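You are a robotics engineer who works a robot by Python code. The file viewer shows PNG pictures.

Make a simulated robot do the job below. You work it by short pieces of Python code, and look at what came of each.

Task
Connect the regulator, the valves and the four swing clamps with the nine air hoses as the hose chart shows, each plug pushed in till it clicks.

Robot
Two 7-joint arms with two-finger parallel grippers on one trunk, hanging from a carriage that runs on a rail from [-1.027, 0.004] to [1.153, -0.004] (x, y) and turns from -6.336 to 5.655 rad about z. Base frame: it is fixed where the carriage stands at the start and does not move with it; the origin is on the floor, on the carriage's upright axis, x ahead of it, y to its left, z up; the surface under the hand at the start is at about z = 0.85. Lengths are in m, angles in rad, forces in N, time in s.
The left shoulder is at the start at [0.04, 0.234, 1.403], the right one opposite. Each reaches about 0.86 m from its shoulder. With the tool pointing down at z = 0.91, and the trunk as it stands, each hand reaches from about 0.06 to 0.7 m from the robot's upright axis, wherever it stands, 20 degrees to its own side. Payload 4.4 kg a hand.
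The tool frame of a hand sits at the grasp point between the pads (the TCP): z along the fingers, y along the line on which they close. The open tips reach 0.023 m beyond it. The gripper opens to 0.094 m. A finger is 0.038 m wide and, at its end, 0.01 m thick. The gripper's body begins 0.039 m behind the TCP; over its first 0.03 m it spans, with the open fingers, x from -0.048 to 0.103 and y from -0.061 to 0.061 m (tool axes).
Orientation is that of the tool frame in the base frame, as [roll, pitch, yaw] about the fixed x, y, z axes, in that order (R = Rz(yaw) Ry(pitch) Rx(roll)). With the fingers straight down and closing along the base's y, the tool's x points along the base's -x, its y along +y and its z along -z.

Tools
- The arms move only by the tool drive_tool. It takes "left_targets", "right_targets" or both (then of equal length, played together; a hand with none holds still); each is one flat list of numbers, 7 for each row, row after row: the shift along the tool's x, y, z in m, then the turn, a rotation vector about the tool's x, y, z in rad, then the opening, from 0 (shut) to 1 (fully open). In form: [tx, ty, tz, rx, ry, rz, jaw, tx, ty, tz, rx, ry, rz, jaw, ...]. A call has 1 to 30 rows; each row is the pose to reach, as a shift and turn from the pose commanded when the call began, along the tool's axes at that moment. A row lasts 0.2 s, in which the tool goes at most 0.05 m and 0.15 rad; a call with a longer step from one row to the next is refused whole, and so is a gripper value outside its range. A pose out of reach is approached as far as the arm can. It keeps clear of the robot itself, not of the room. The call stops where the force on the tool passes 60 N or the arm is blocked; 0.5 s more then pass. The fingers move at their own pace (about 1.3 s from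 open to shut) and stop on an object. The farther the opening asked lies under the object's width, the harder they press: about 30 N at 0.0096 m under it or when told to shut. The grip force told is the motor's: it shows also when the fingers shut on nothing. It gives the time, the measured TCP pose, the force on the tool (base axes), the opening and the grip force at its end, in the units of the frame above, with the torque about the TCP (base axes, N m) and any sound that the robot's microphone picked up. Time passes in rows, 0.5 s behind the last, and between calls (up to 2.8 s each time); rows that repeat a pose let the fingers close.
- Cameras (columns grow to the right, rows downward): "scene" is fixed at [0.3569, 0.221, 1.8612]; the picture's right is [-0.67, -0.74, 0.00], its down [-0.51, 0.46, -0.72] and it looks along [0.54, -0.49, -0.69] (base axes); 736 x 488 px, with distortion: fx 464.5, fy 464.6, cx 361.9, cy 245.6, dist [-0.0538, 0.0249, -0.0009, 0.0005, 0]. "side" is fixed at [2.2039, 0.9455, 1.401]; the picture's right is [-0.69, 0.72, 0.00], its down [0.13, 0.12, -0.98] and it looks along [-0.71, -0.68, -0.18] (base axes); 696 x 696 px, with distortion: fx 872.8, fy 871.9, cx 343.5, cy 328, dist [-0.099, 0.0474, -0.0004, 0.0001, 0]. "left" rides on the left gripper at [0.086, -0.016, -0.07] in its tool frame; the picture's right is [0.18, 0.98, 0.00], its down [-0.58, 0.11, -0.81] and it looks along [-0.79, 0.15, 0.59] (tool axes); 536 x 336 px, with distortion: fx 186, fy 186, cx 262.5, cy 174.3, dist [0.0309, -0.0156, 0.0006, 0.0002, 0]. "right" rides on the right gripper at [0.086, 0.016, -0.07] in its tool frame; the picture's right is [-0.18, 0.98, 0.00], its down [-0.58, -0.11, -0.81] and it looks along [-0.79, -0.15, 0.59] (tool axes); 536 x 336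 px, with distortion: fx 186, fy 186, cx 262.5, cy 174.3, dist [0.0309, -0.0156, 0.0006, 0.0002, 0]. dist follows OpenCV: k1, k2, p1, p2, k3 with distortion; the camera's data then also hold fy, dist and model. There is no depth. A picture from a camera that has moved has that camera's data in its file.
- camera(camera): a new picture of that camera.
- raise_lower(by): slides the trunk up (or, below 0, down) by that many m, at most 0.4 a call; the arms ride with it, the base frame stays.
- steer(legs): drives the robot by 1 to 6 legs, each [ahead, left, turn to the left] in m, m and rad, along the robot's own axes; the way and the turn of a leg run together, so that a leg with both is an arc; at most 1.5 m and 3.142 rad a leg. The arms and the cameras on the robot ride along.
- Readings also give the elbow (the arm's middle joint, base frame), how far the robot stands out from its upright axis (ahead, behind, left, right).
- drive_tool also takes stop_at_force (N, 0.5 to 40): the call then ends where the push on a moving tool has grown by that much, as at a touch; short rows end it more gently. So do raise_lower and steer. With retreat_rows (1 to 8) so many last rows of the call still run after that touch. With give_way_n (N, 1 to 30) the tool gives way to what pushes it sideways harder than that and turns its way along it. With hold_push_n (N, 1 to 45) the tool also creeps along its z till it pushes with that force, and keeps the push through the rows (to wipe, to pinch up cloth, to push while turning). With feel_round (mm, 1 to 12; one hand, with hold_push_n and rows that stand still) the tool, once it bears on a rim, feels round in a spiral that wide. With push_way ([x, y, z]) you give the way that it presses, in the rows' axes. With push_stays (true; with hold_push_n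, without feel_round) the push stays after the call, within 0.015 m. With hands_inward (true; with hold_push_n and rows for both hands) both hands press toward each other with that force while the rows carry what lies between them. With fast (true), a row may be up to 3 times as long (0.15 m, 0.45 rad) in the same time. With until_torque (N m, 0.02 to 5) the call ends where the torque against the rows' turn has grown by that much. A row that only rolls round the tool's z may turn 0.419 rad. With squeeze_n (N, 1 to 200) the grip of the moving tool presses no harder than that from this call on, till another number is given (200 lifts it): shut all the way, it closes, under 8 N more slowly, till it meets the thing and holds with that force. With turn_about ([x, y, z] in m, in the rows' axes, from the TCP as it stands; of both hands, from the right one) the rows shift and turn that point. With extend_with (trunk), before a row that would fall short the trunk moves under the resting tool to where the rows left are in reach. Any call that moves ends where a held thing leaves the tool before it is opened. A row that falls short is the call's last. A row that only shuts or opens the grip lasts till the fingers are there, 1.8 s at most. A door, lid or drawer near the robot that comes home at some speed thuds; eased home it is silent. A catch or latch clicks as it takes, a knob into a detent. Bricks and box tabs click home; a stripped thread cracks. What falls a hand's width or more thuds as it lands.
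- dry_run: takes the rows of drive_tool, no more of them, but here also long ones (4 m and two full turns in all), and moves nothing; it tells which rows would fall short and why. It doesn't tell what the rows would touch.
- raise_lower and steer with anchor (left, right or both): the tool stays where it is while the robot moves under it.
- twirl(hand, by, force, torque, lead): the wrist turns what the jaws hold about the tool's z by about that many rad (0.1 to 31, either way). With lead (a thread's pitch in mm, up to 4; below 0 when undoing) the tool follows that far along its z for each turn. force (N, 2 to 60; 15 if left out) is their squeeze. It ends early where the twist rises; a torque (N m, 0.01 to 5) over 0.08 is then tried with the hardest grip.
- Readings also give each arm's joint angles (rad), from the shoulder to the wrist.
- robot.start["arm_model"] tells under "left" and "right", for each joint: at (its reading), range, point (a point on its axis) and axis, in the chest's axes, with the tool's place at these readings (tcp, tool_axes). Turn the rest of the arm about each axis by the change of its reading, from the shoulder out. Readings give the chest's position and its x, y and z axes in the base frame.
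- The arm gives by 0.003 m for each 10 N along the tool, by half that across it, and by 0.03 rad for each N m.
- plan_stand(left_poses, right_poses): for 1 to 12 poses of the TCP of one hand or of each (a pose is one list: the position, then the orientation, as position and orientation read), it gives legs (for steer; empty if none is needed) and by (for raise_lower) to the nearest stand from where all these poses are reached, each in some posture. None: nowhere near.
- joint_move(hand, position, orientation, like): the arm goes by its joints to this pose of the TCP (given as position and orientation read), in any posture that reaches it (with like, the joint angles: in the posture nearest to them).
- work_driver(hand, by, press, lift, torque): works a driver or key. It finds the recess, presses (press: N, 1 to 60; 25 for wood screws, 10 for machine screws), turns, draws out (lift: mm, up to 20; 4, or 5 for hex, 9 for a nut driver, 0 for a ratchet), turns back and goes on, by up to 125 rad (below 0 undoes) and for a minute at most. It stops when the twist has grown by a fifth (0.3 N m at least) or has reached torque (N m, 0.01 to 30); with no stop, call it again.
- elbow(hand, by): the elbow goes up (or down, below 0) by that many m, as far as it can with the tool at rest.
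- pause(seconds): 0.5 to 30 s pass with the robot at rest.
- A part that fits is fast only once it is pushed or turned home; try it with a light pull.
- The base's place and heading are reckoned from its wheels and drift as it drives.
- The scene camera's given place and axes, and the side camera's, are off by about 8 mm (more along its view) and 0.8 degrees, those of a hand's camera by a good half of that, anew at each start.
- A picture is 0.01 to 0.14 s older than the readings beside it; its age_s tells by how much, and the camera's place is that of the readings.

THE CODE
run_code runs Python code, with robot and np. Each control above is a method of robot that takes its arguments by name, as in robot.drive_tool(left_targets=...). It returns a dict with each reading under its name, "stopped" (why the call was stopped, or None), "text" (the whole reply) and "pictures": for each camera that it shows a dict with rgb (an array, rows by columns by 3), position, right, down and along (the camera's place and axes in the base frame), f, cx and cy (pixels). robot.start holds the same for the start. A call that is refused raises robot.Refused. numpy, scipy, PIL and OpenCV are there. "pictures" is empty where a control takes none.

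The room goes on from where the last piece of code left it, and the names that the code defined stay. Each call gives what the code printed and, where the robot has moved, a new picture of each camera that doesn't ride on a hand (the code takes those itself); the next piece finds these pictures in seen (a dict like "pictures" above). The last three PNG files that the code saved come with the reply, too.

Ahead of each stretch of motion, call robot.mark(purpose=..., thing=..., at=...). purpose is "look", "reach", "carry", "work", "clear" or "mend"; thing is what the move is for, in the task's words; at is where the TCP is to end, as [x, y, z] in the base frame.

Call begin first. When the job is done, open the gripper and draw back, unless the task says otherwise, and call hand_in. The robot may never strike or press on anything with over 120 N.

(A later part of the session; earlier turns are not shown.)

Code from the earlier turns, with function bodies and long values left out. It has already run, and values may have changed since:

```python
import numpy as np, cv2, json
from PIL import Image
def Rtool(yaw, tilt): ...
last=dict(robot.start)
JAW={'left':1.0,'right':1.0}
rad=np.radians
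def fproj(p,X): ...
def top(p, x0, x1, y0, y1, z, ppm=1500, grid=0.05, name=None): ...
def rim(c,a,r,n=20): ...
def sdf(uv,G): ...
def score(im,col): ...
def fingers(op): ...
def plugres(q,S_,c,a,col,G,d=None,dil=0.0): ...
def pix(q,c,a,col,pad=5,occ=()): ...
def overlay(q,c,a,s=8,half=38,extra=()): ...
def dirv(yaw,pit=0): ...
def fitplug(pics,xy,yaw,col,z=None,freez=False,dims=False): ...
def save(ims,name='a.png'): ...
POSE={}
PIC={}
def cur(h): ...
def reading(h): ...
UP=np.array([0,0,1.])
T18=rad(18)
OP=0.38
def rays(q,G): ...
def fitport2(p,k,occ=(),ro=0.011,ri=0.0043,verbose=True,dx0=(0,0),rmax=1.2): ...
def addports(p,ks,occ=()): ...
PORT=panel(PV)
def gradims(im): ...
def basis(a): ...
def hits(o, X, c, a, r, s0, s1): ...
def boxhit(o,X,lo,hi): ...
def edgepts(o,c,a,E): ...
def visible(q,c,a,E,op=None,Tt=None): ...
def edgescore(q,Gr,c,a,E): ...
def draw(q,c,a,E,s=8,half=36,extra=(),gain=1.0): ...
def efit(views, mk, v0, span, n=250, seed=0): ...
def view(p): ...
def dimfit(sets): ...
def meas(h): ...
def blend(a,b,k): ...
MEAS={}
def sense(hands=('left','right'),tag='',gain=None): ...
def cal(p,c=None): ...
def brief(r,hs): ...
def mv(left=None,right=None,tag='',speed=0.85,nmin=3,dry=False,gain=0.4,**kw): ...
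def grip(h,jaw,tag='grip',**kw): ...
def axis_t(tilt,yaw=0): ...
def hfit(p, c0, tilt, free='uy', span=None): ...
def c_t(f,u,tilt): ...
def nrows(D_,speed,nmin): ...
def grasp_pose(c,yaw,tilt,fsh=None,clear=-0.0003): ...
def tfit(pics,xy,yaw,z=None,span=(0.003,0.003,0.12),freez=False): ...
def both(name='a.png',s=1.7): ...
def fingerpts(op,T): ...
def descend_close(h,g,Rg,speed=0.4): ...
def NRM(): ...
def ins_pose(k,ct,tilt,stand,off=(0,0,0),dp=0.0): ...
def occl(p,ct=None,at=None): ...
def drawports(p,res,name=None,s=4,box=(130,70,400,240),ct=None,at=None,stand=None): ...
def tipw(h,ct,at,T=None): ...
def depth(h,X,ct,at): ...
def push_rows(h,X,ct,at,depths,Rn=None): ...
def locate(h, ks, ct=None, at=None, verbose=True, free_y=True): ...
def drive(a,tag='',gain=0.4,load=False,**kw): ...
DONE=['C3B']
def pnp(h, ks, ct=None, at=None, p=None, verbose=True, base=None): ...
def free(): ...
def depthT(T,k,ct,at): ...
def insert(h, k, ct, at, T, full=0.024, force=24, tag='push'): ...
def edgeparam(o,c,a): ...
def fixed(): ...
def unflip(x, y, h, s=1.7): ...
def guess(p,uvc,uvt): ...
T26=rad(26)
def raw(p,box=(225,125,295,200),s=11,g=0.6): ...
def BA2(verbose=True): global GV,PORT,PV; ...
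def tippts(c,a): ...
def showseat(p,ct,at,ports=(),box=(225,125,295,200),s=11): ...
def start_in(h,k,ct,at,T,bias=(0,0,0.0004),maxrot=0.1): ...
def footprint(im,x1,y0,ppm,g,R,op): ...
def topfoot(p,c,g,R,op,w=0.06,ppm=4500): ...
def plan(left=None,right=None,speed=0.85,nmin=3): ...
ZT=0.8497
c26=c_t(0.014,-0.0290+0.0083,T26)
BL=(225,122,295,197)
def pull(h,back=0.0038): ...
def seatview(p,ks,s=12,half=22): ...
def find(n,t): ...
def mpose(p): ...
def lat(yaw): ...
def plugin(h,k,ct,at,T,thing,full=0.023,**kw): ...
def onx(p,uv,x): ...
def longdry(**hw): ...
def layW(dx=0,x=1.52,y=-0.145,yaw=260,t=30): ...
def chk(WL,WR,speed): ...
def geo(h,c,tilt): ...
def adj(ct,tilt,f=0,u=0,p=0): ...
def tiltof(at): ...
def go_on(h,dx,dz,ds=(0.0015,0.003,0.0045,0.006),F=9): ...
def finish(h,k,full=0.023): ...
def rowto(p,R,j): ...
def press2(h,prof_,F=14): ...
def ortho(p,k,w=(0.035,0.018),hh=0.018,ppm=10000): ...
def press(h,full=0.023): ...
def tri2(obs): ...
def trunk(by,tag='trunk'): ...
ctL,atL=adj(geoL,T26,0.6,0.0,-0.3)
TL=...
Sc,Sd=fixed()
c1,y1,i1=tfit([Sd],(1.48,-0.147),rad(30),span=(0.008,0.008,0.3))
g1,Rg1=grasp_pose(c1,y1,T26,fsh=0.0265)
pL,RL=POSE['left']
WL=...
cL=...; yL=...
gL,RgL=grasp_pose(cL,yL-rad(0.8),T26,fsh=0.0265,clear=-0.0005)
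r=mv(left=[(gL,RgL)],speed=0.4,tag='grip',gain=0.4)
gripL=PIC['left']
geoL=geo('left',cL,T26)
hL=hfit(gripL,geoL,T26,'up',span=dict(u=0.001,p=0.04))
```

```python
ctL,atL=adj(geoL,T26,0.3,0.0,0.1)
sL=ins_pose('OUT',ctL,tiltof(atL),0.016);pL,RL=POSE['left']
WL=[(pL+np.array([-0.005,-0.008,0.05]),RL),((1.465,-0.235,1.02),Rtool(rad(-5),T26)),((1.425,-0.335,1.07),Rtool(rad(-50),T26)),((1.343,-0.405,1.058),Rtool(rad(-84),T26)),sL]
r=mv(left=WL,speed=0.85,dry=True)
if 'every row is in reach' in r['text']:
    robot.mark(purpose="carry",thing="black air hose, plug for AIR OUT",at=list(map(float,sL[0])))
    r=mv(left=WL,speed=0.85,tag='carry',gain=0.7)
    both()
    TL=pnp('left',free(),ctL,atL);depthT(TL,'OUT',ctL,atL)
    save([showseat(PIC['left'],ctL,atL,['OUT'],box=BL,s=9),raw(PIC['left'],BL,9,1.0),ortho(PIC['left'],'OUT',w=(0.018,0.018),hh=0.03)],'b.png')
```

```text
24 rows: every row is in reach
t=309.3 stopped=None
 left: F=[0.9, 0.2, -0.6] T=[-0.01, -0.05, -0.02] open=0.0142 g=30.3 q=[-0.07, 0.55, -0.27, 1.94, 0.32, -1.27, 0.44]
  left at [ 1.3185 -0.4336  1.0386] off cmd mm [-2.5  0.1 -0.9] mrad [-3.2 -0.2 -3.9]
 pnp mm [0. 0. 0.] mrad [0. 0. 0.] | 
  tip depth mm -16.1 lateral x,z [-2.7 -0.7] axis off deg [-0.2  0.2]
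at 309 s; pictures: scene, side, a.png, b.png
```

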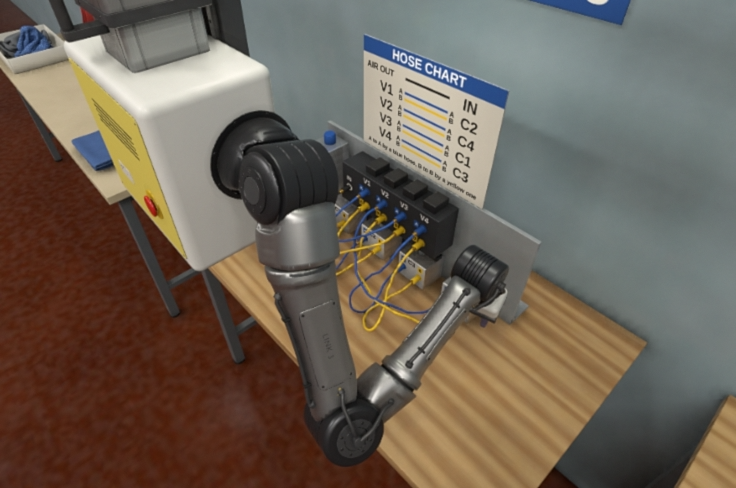

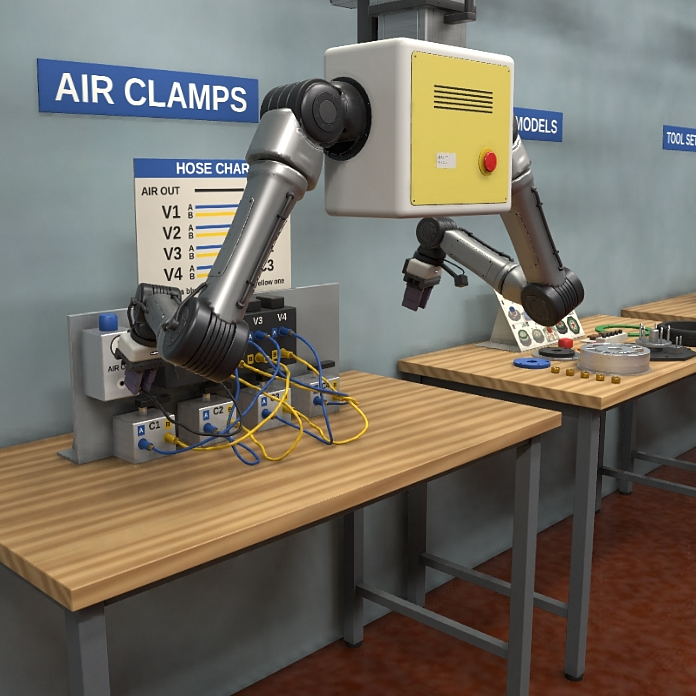

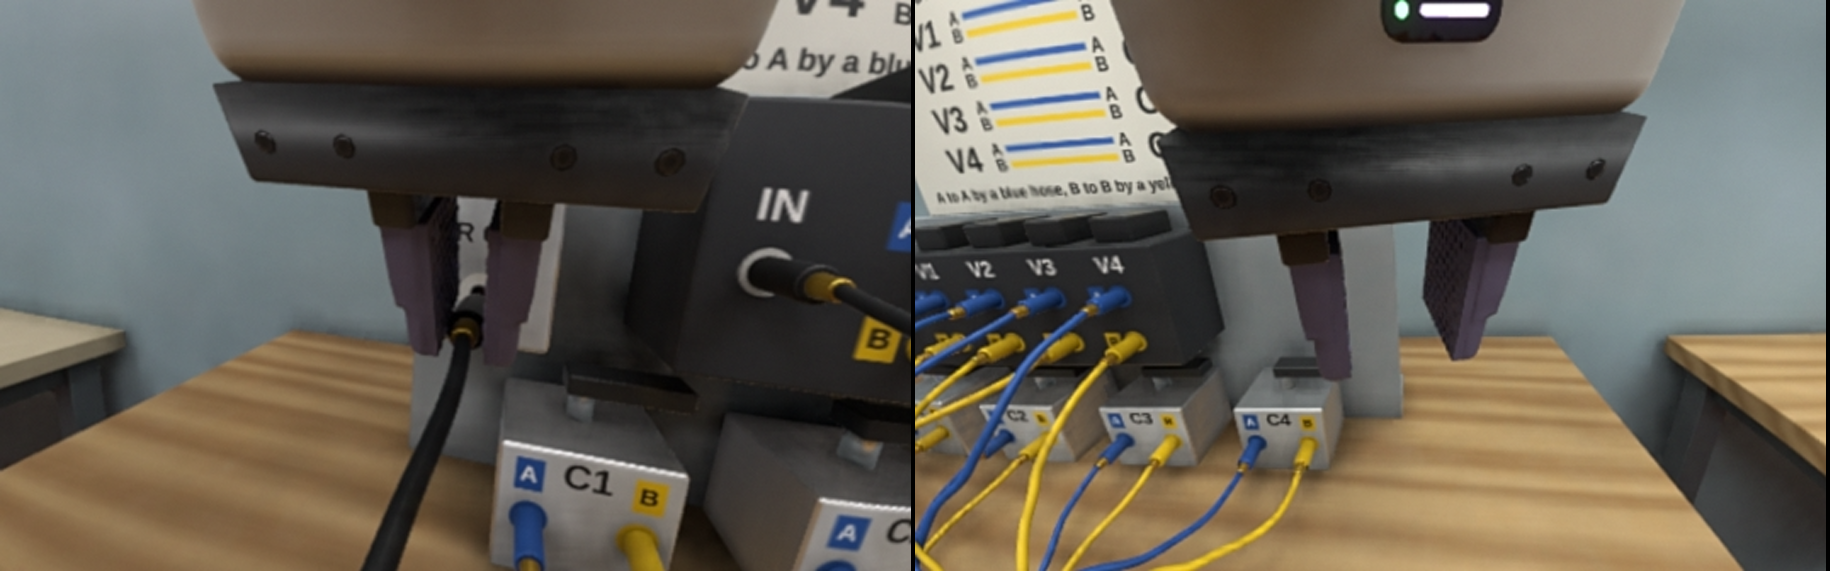

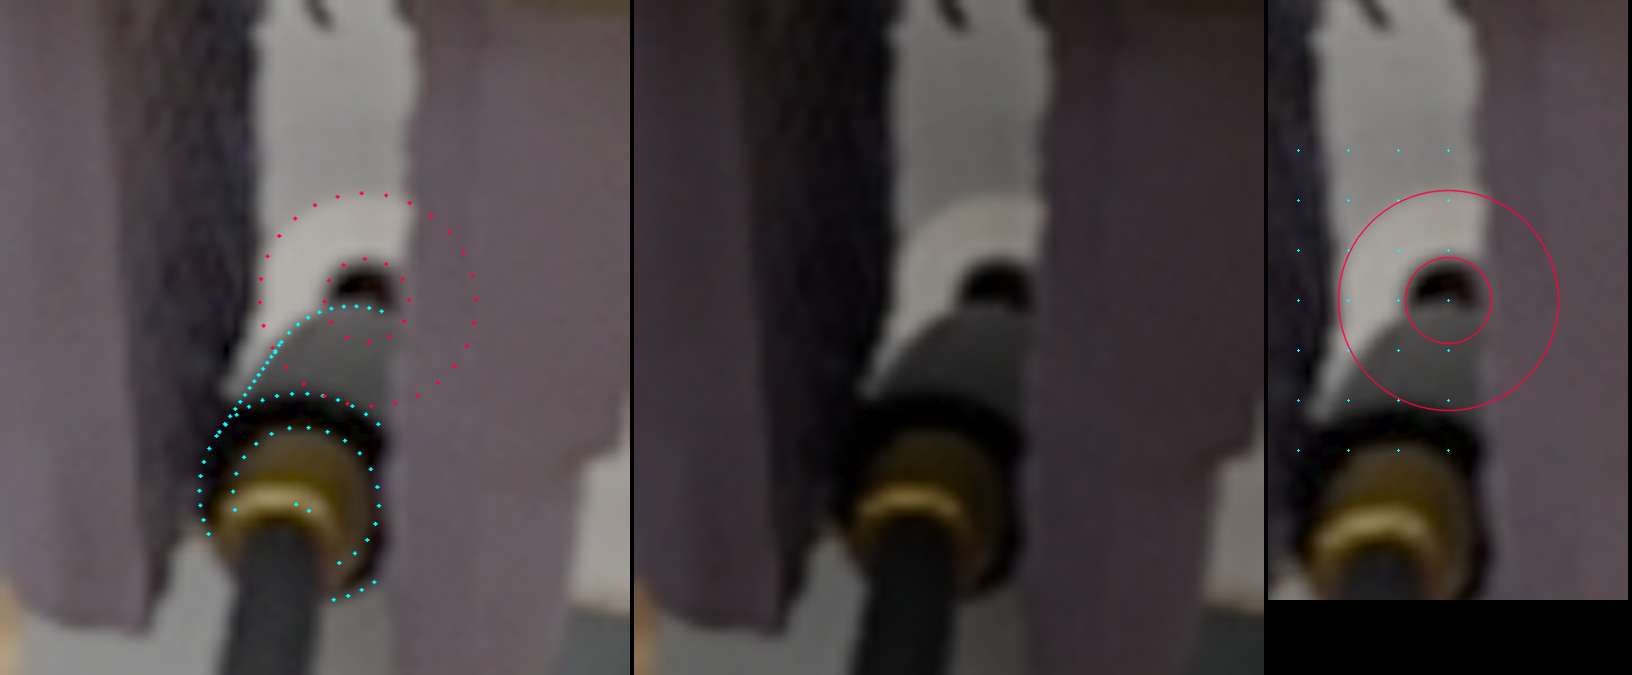

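```python
TL=(TL[0]+np.array([-0.0001,0,0.0001]),TL[1])
ok=plugin('left','OUT',ctL,atL,TL,"black air hose plug into AIR OUT",bias=(0,0,0.0004))
both()
save([showseat(PIC['left'],ctL,atL,['OUT'],box=BL,s=9),raw(PIC['left'],BL,9)],'b.png')
print(len(DONE))
```

```text
t=311.2 stopped=None
 left: F=[-1.8, 3.9, 1.9] T=[0.01, 0.06, -0.13] open=0.0141 g=29.4 q=[-0.01, 0.54, -0.28, 1.88, 0.34, -1.28, 0.42]
  left at [ 1.3209 -0.4529  1.04  ] off cmd mm [-0.1  1.9  0.1] mrad [ 5.1 -0.2 -1.4]
  tip depth mm 3.0 lateral x,z [-0.1  0.3] axis off deg [-0.1 -0.3]
t=312.9 stopped=None
 left: F=[-2.2, 20.2, 2.7] T=[0.36, 0.01, -0.07] open=0.0141 g=30.0 q=[0.03, 0.53, -0.28, 1.85, 0.35, -1.3, 0.41]
 | heard: snap
  left at [ 1.3204 -0.463   1.0398] off cmd mm [-0.5  9.8 -1.8] mrad [24.4 -0.6 -1.1]
  tip depth mm 12.7 lateral x,z [-0.6 -0.6] axis off deg [-0.1 -1.4]
t=313.9 stopped=None
 left: F=[-1.1, -6.4, -2.7] T=[-0.03, 0.01, -0.1] open=0.0141 g=30.0 q=[0.0, 0.53, -0.28, 1.86, 0.33, -1.27, 0.42]
 | left_mean force: [-1.38, -7.12, -2.86]
 | right_mean force: [-0.18, -0.26, 0.04]
  left at [ 1.3212 -0.4621  1.0394] off cmd mm [ 0.2 -3.5 -0.1] mrad [-2.1 -1.7  0.9]
  tip depth mm 12.4 lateral x,z [ 0.3 -0. ] axis off deg [0.1 0.1]
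HOLDS
18
at 314 s; pictures: scene, side, a.png, b.png
```

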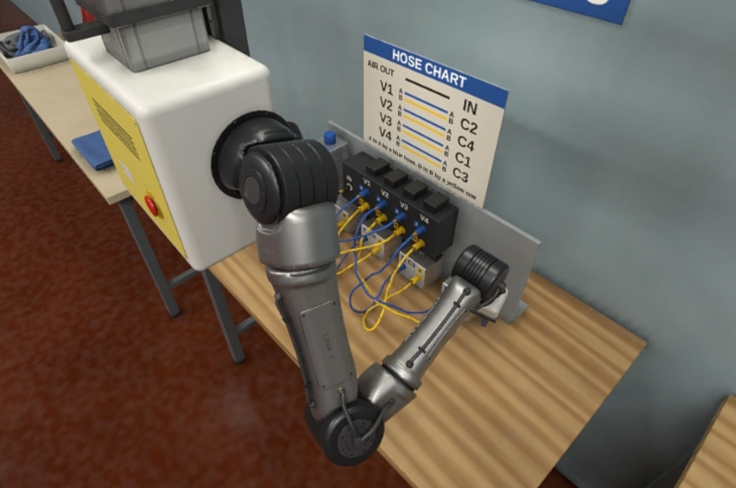

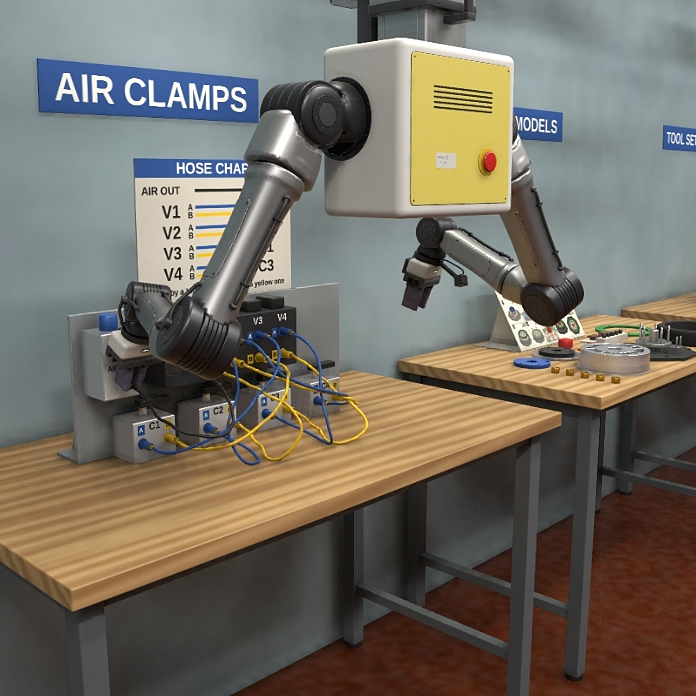

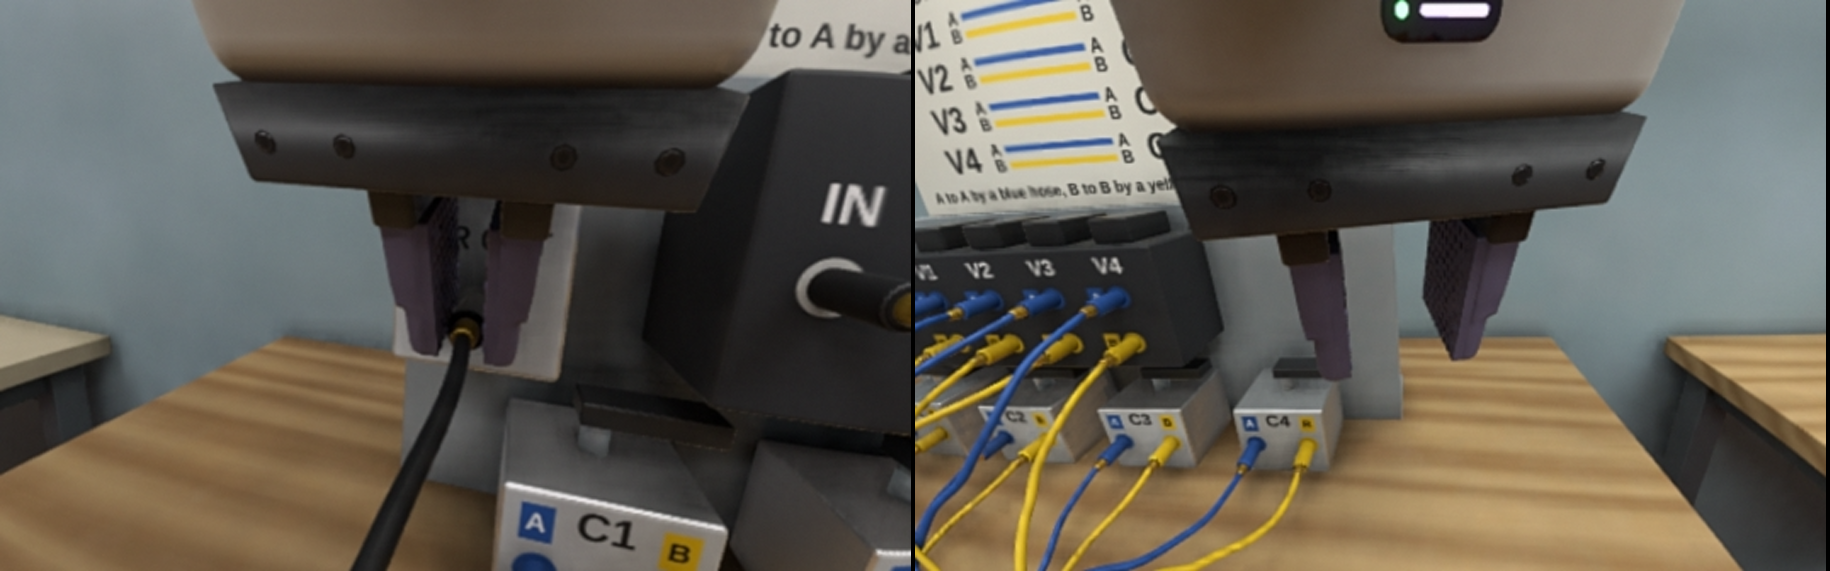

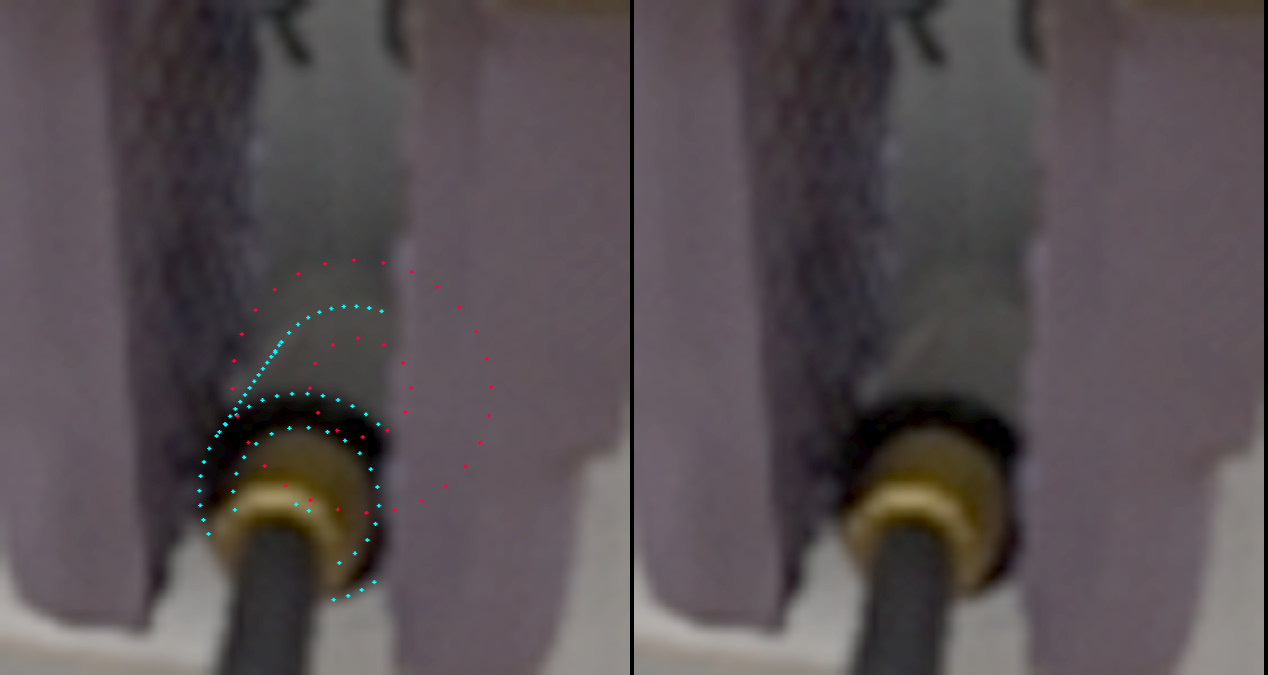

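```python
pL,RL=POSE['left'];JAW['left']=OP;DELAY={'left':1}
WL=[(pL+np.array([0,0.025,0.04]),RL),((1.38,-0.38,1.125),Rtool(rad(-98),rad(22)),0.7),((1.48,-0.335,1.135),Rtool(rad(-115),T18),0.7)]
r=mv(left=WL,speed=0.7,dry=True)
if 'every row is in reach' in r['text']:
    robot.mark(purpose="clear",thing="black air hose plug at AIR OUT",at=[1.48,-0.335,1.135])
    r=mv(left=WL,speed=0.7,tag='clear',gain=0.7);DELAY={}
    both()
    Sc,Sd=fixed()
    save([cv2.resize(Sd['rgb'][290:480,60:390],None,fx=5,fy=5,interpolation=cv2.INTER_CUBIC)],'b.png')
    save([cv2.resize(Sc['rgb'][150:345,300:510],None,fx=5.5,fy=5.5,interpolation=cv2.INTER_CUBIC)],'c.png')
```

```text
11 rows: every row is in reach
t=317.4 stopped=None
 left: F=[-0.8, 0.0, 0.7] T=[0.02, 0.01, -0.01] open=0.0652 g=0.1 q=[-0.59, 1.03, 0.3, 2.1, 1.04, -1.2, -0.11]
  left at [ 1.4806 -0.3362  1.1361] off cmd mm [ 0.6 -1.2  1.1] mrad [ 3.  -3.2  3.4]
at 317 s; pictures: scene, side, a.png, b.png, c.png
```

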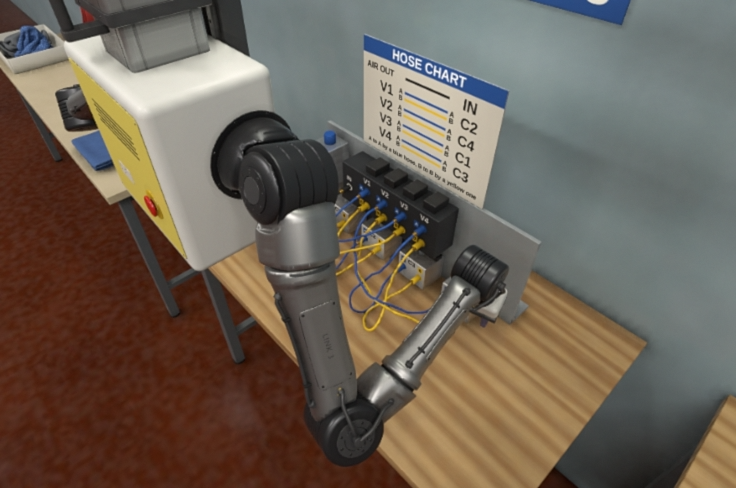

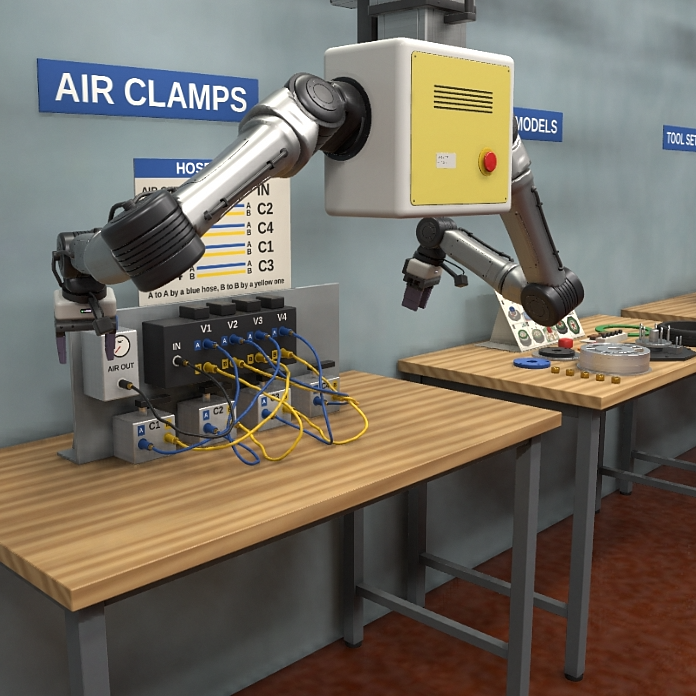

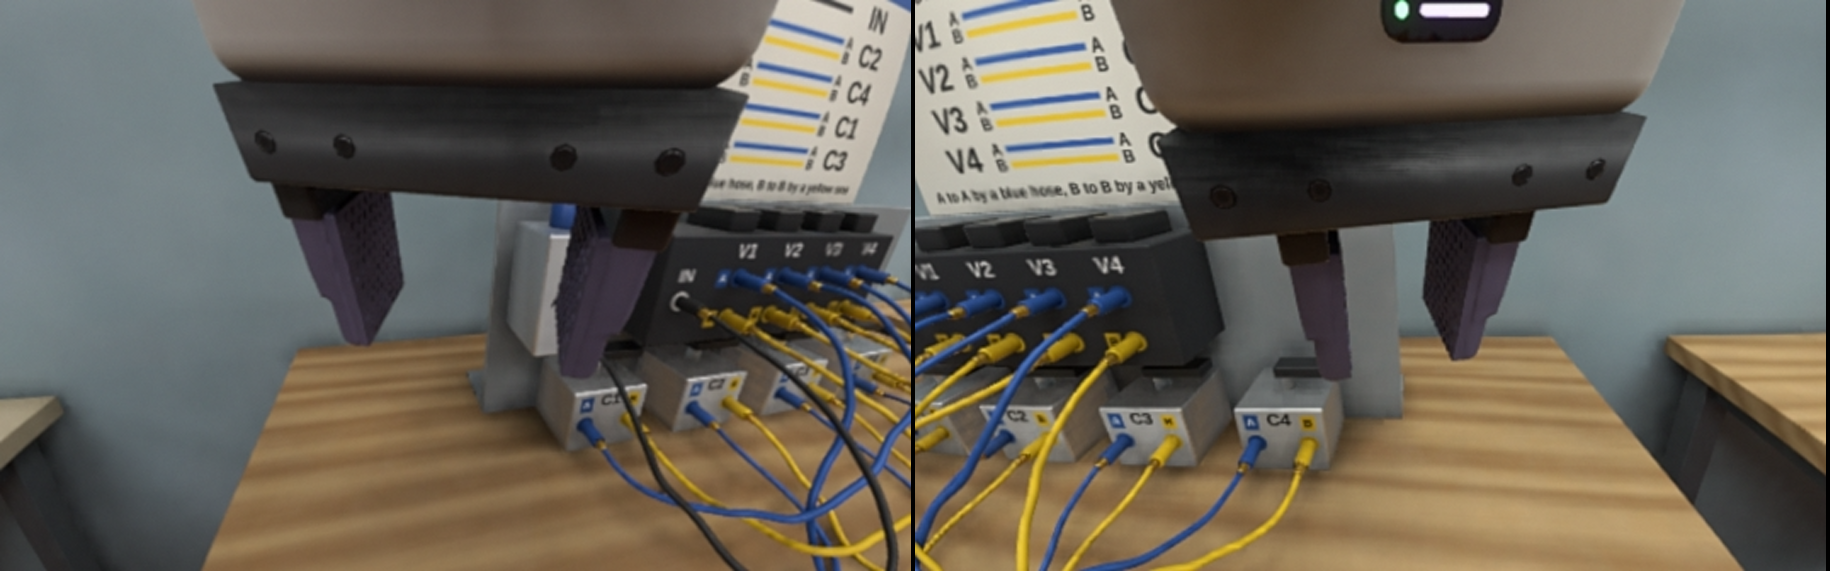

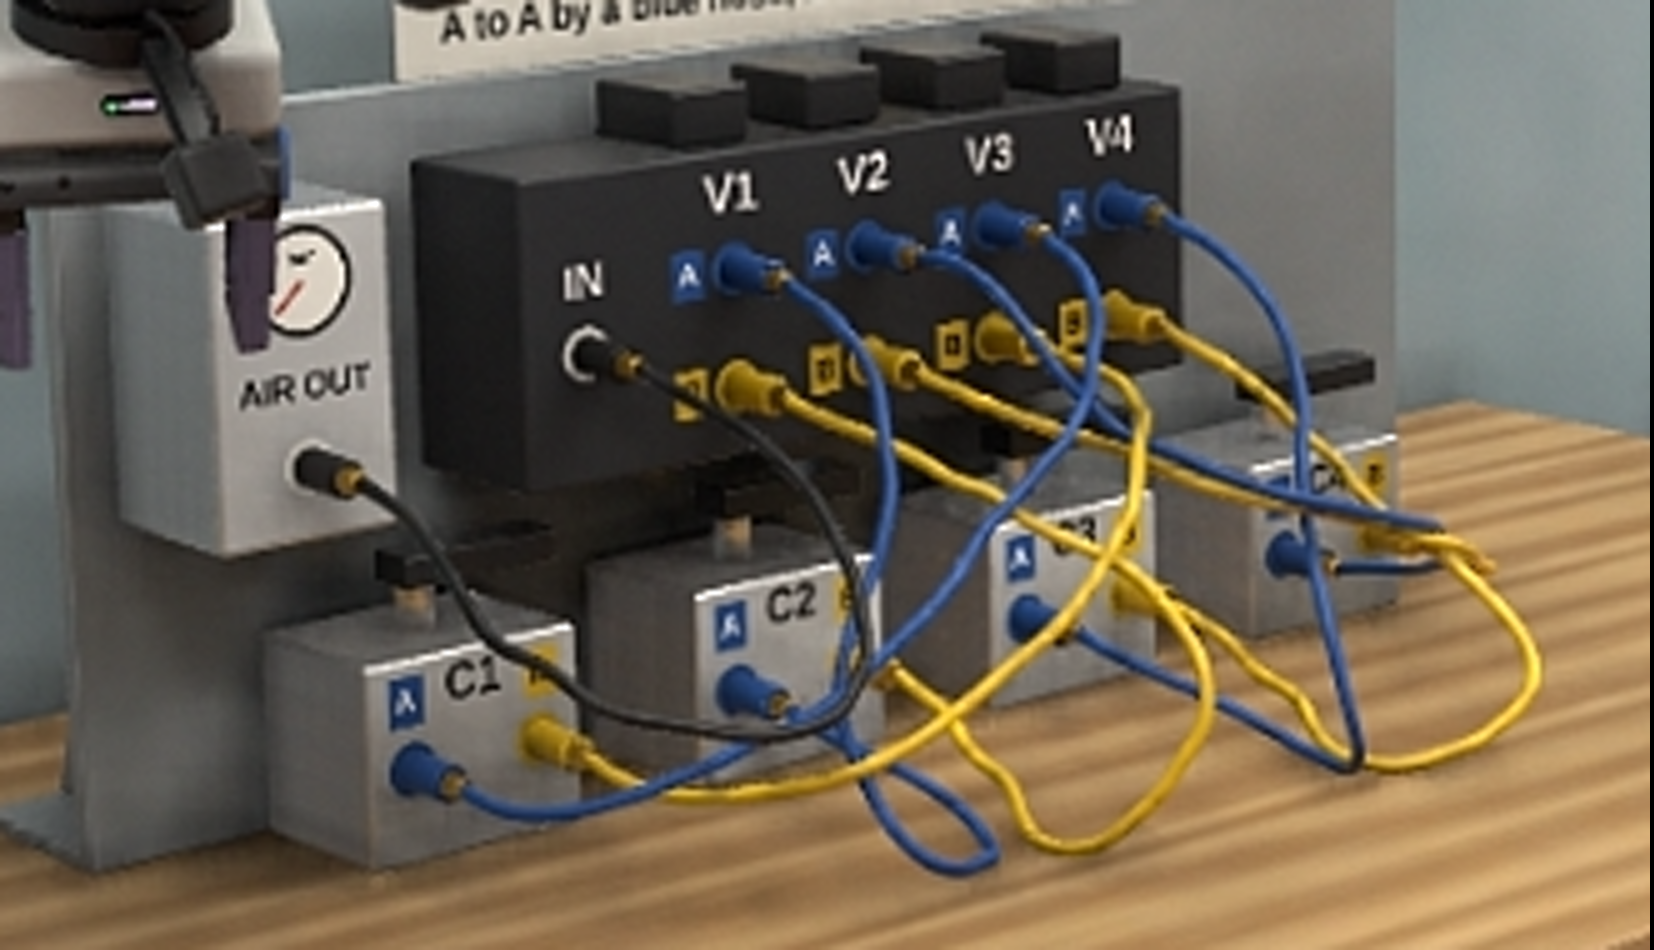

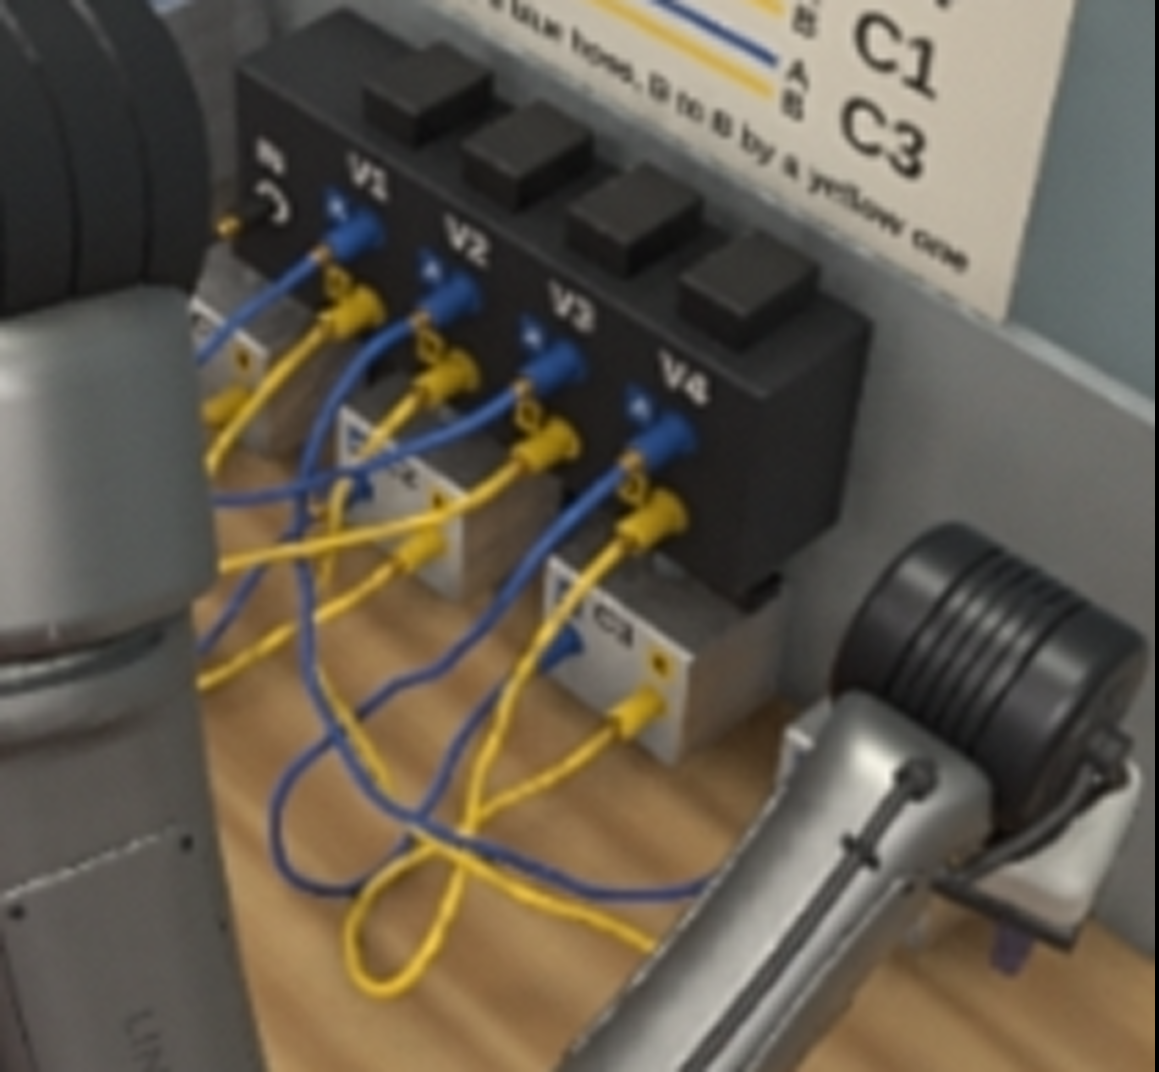

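```python
def seatcrop(p,k,s=9,half=16):
    q=cal(p);n=NRM();c=PORT[k]-n*0.013;u0=fproj(q,c-n*0.004)[0];x0,y0=np.round(u0-half).astype(int)
    H,W=p['rgb'].shape[:2];pad=cv2.copyMakeBorder(p['rgb'],40,40,40,40,cv2.BORDER_CONSTANT)
    im=cv2.resize(pad[y0+40:y0+40+2*half,x0+40:x0+40+2*half],None,fx=s,fy=s,interpolation=cv2.INTER_CUBIC);im=(255*(im/255.)**0.7).astype(np.uint8)
    for X,col in((rim(PORT[k],n,0.011,20),(255,0,60)),(rim(PORT[k]-n*0.026,n,0.0078,16),(0,255,255))):
        for u in fproj(q,X): cv2.circle(im,tuple(int(x) for x in np.round(((u-[x0,y0]+0.5)*s-0.5)*16)),20,col,-1,cv2.LINE_AA,4)
    if p['name'] in('left','right'): im=im[::-1,::-1].copy()
    cv2.putText(im,k,(5,22),0,0.7,(255,255,255),2);return im
L_,R_=PIC['left'],PIC['right']
rows=[[(Sd,'OUT'),(L_,'IN'),(L_,'V1A'),(L_,'V1B'),(L_,'C1A'),(Sd,'C1B')],
      [(L_,'C2A'),(L_,'C2B'),(R_,'V2A'),(R_,'V2B'),(R_,'V3A'),(Sc,'V3B')],
      [(R_,'V4A'),(R_,'V4B'),(R_,'C3A'),(R_,'C3B'),(R_,'C4A'),(R_,'C4B')]]
Image.fromarray(np.vstack([np.hstack([seatcrop(p,k) for p,k in r_]) for r_ in rows])).save('a.png')
print(last['left_opening'],last['right_opening'],MEAS['left'][0],MEAS['right'][0])
```

```text
0.0652 0.0356 [ 1.4806 -0.3362  1.1361] [ 0.6295 -0.331   1.1318]
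at 317 s; pictures: a.png
```

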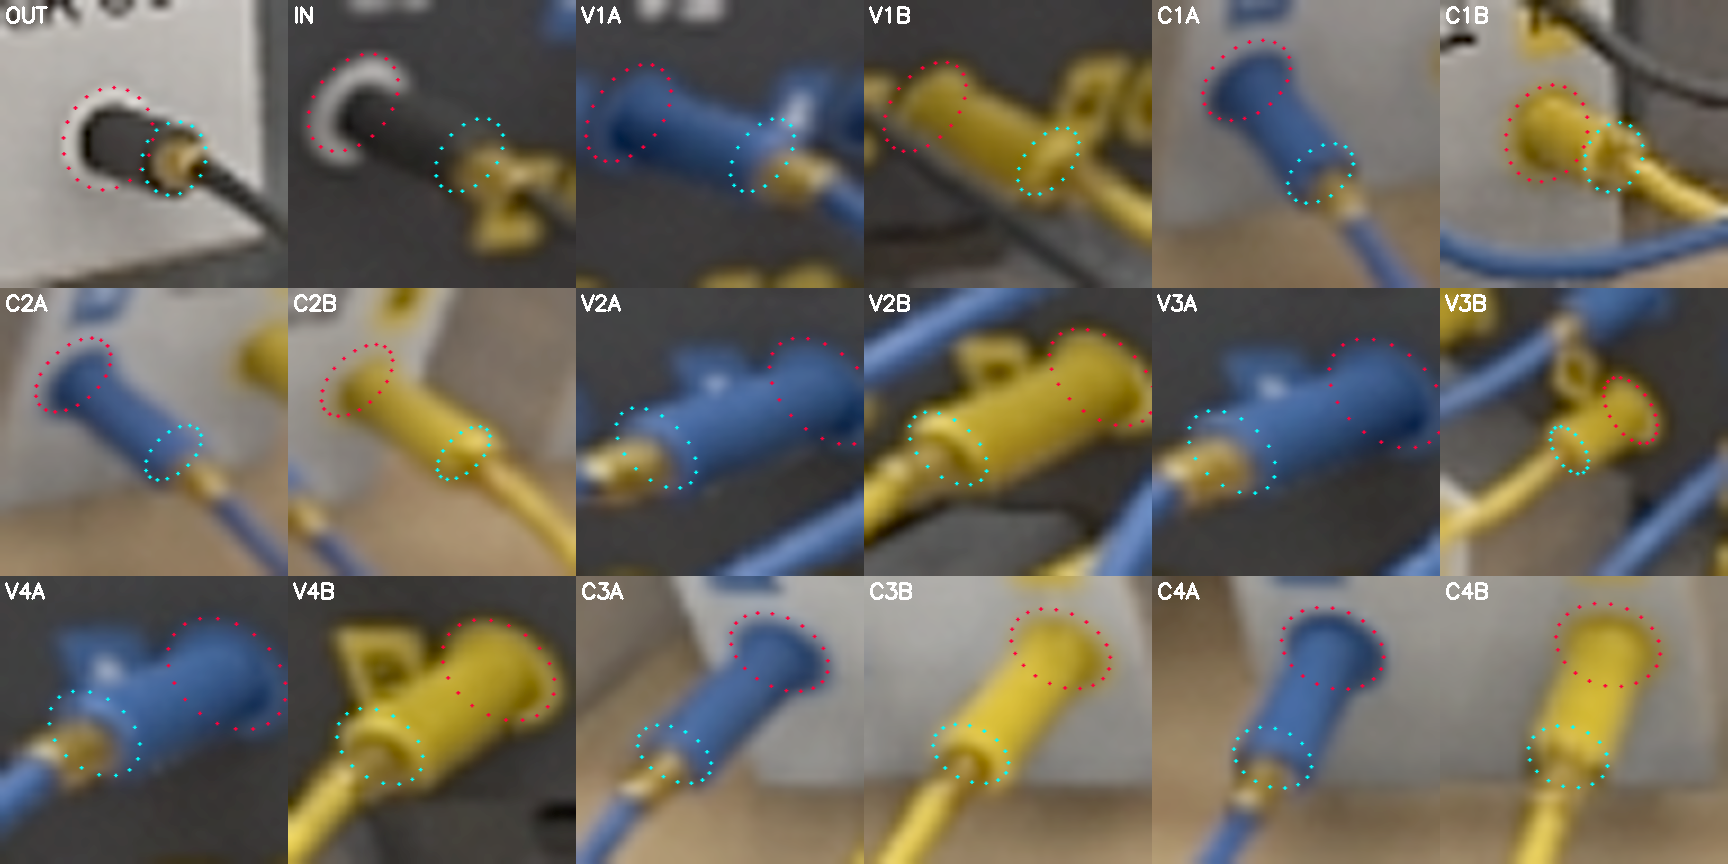

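Request:
hand_in()

```text
Handed in.
```

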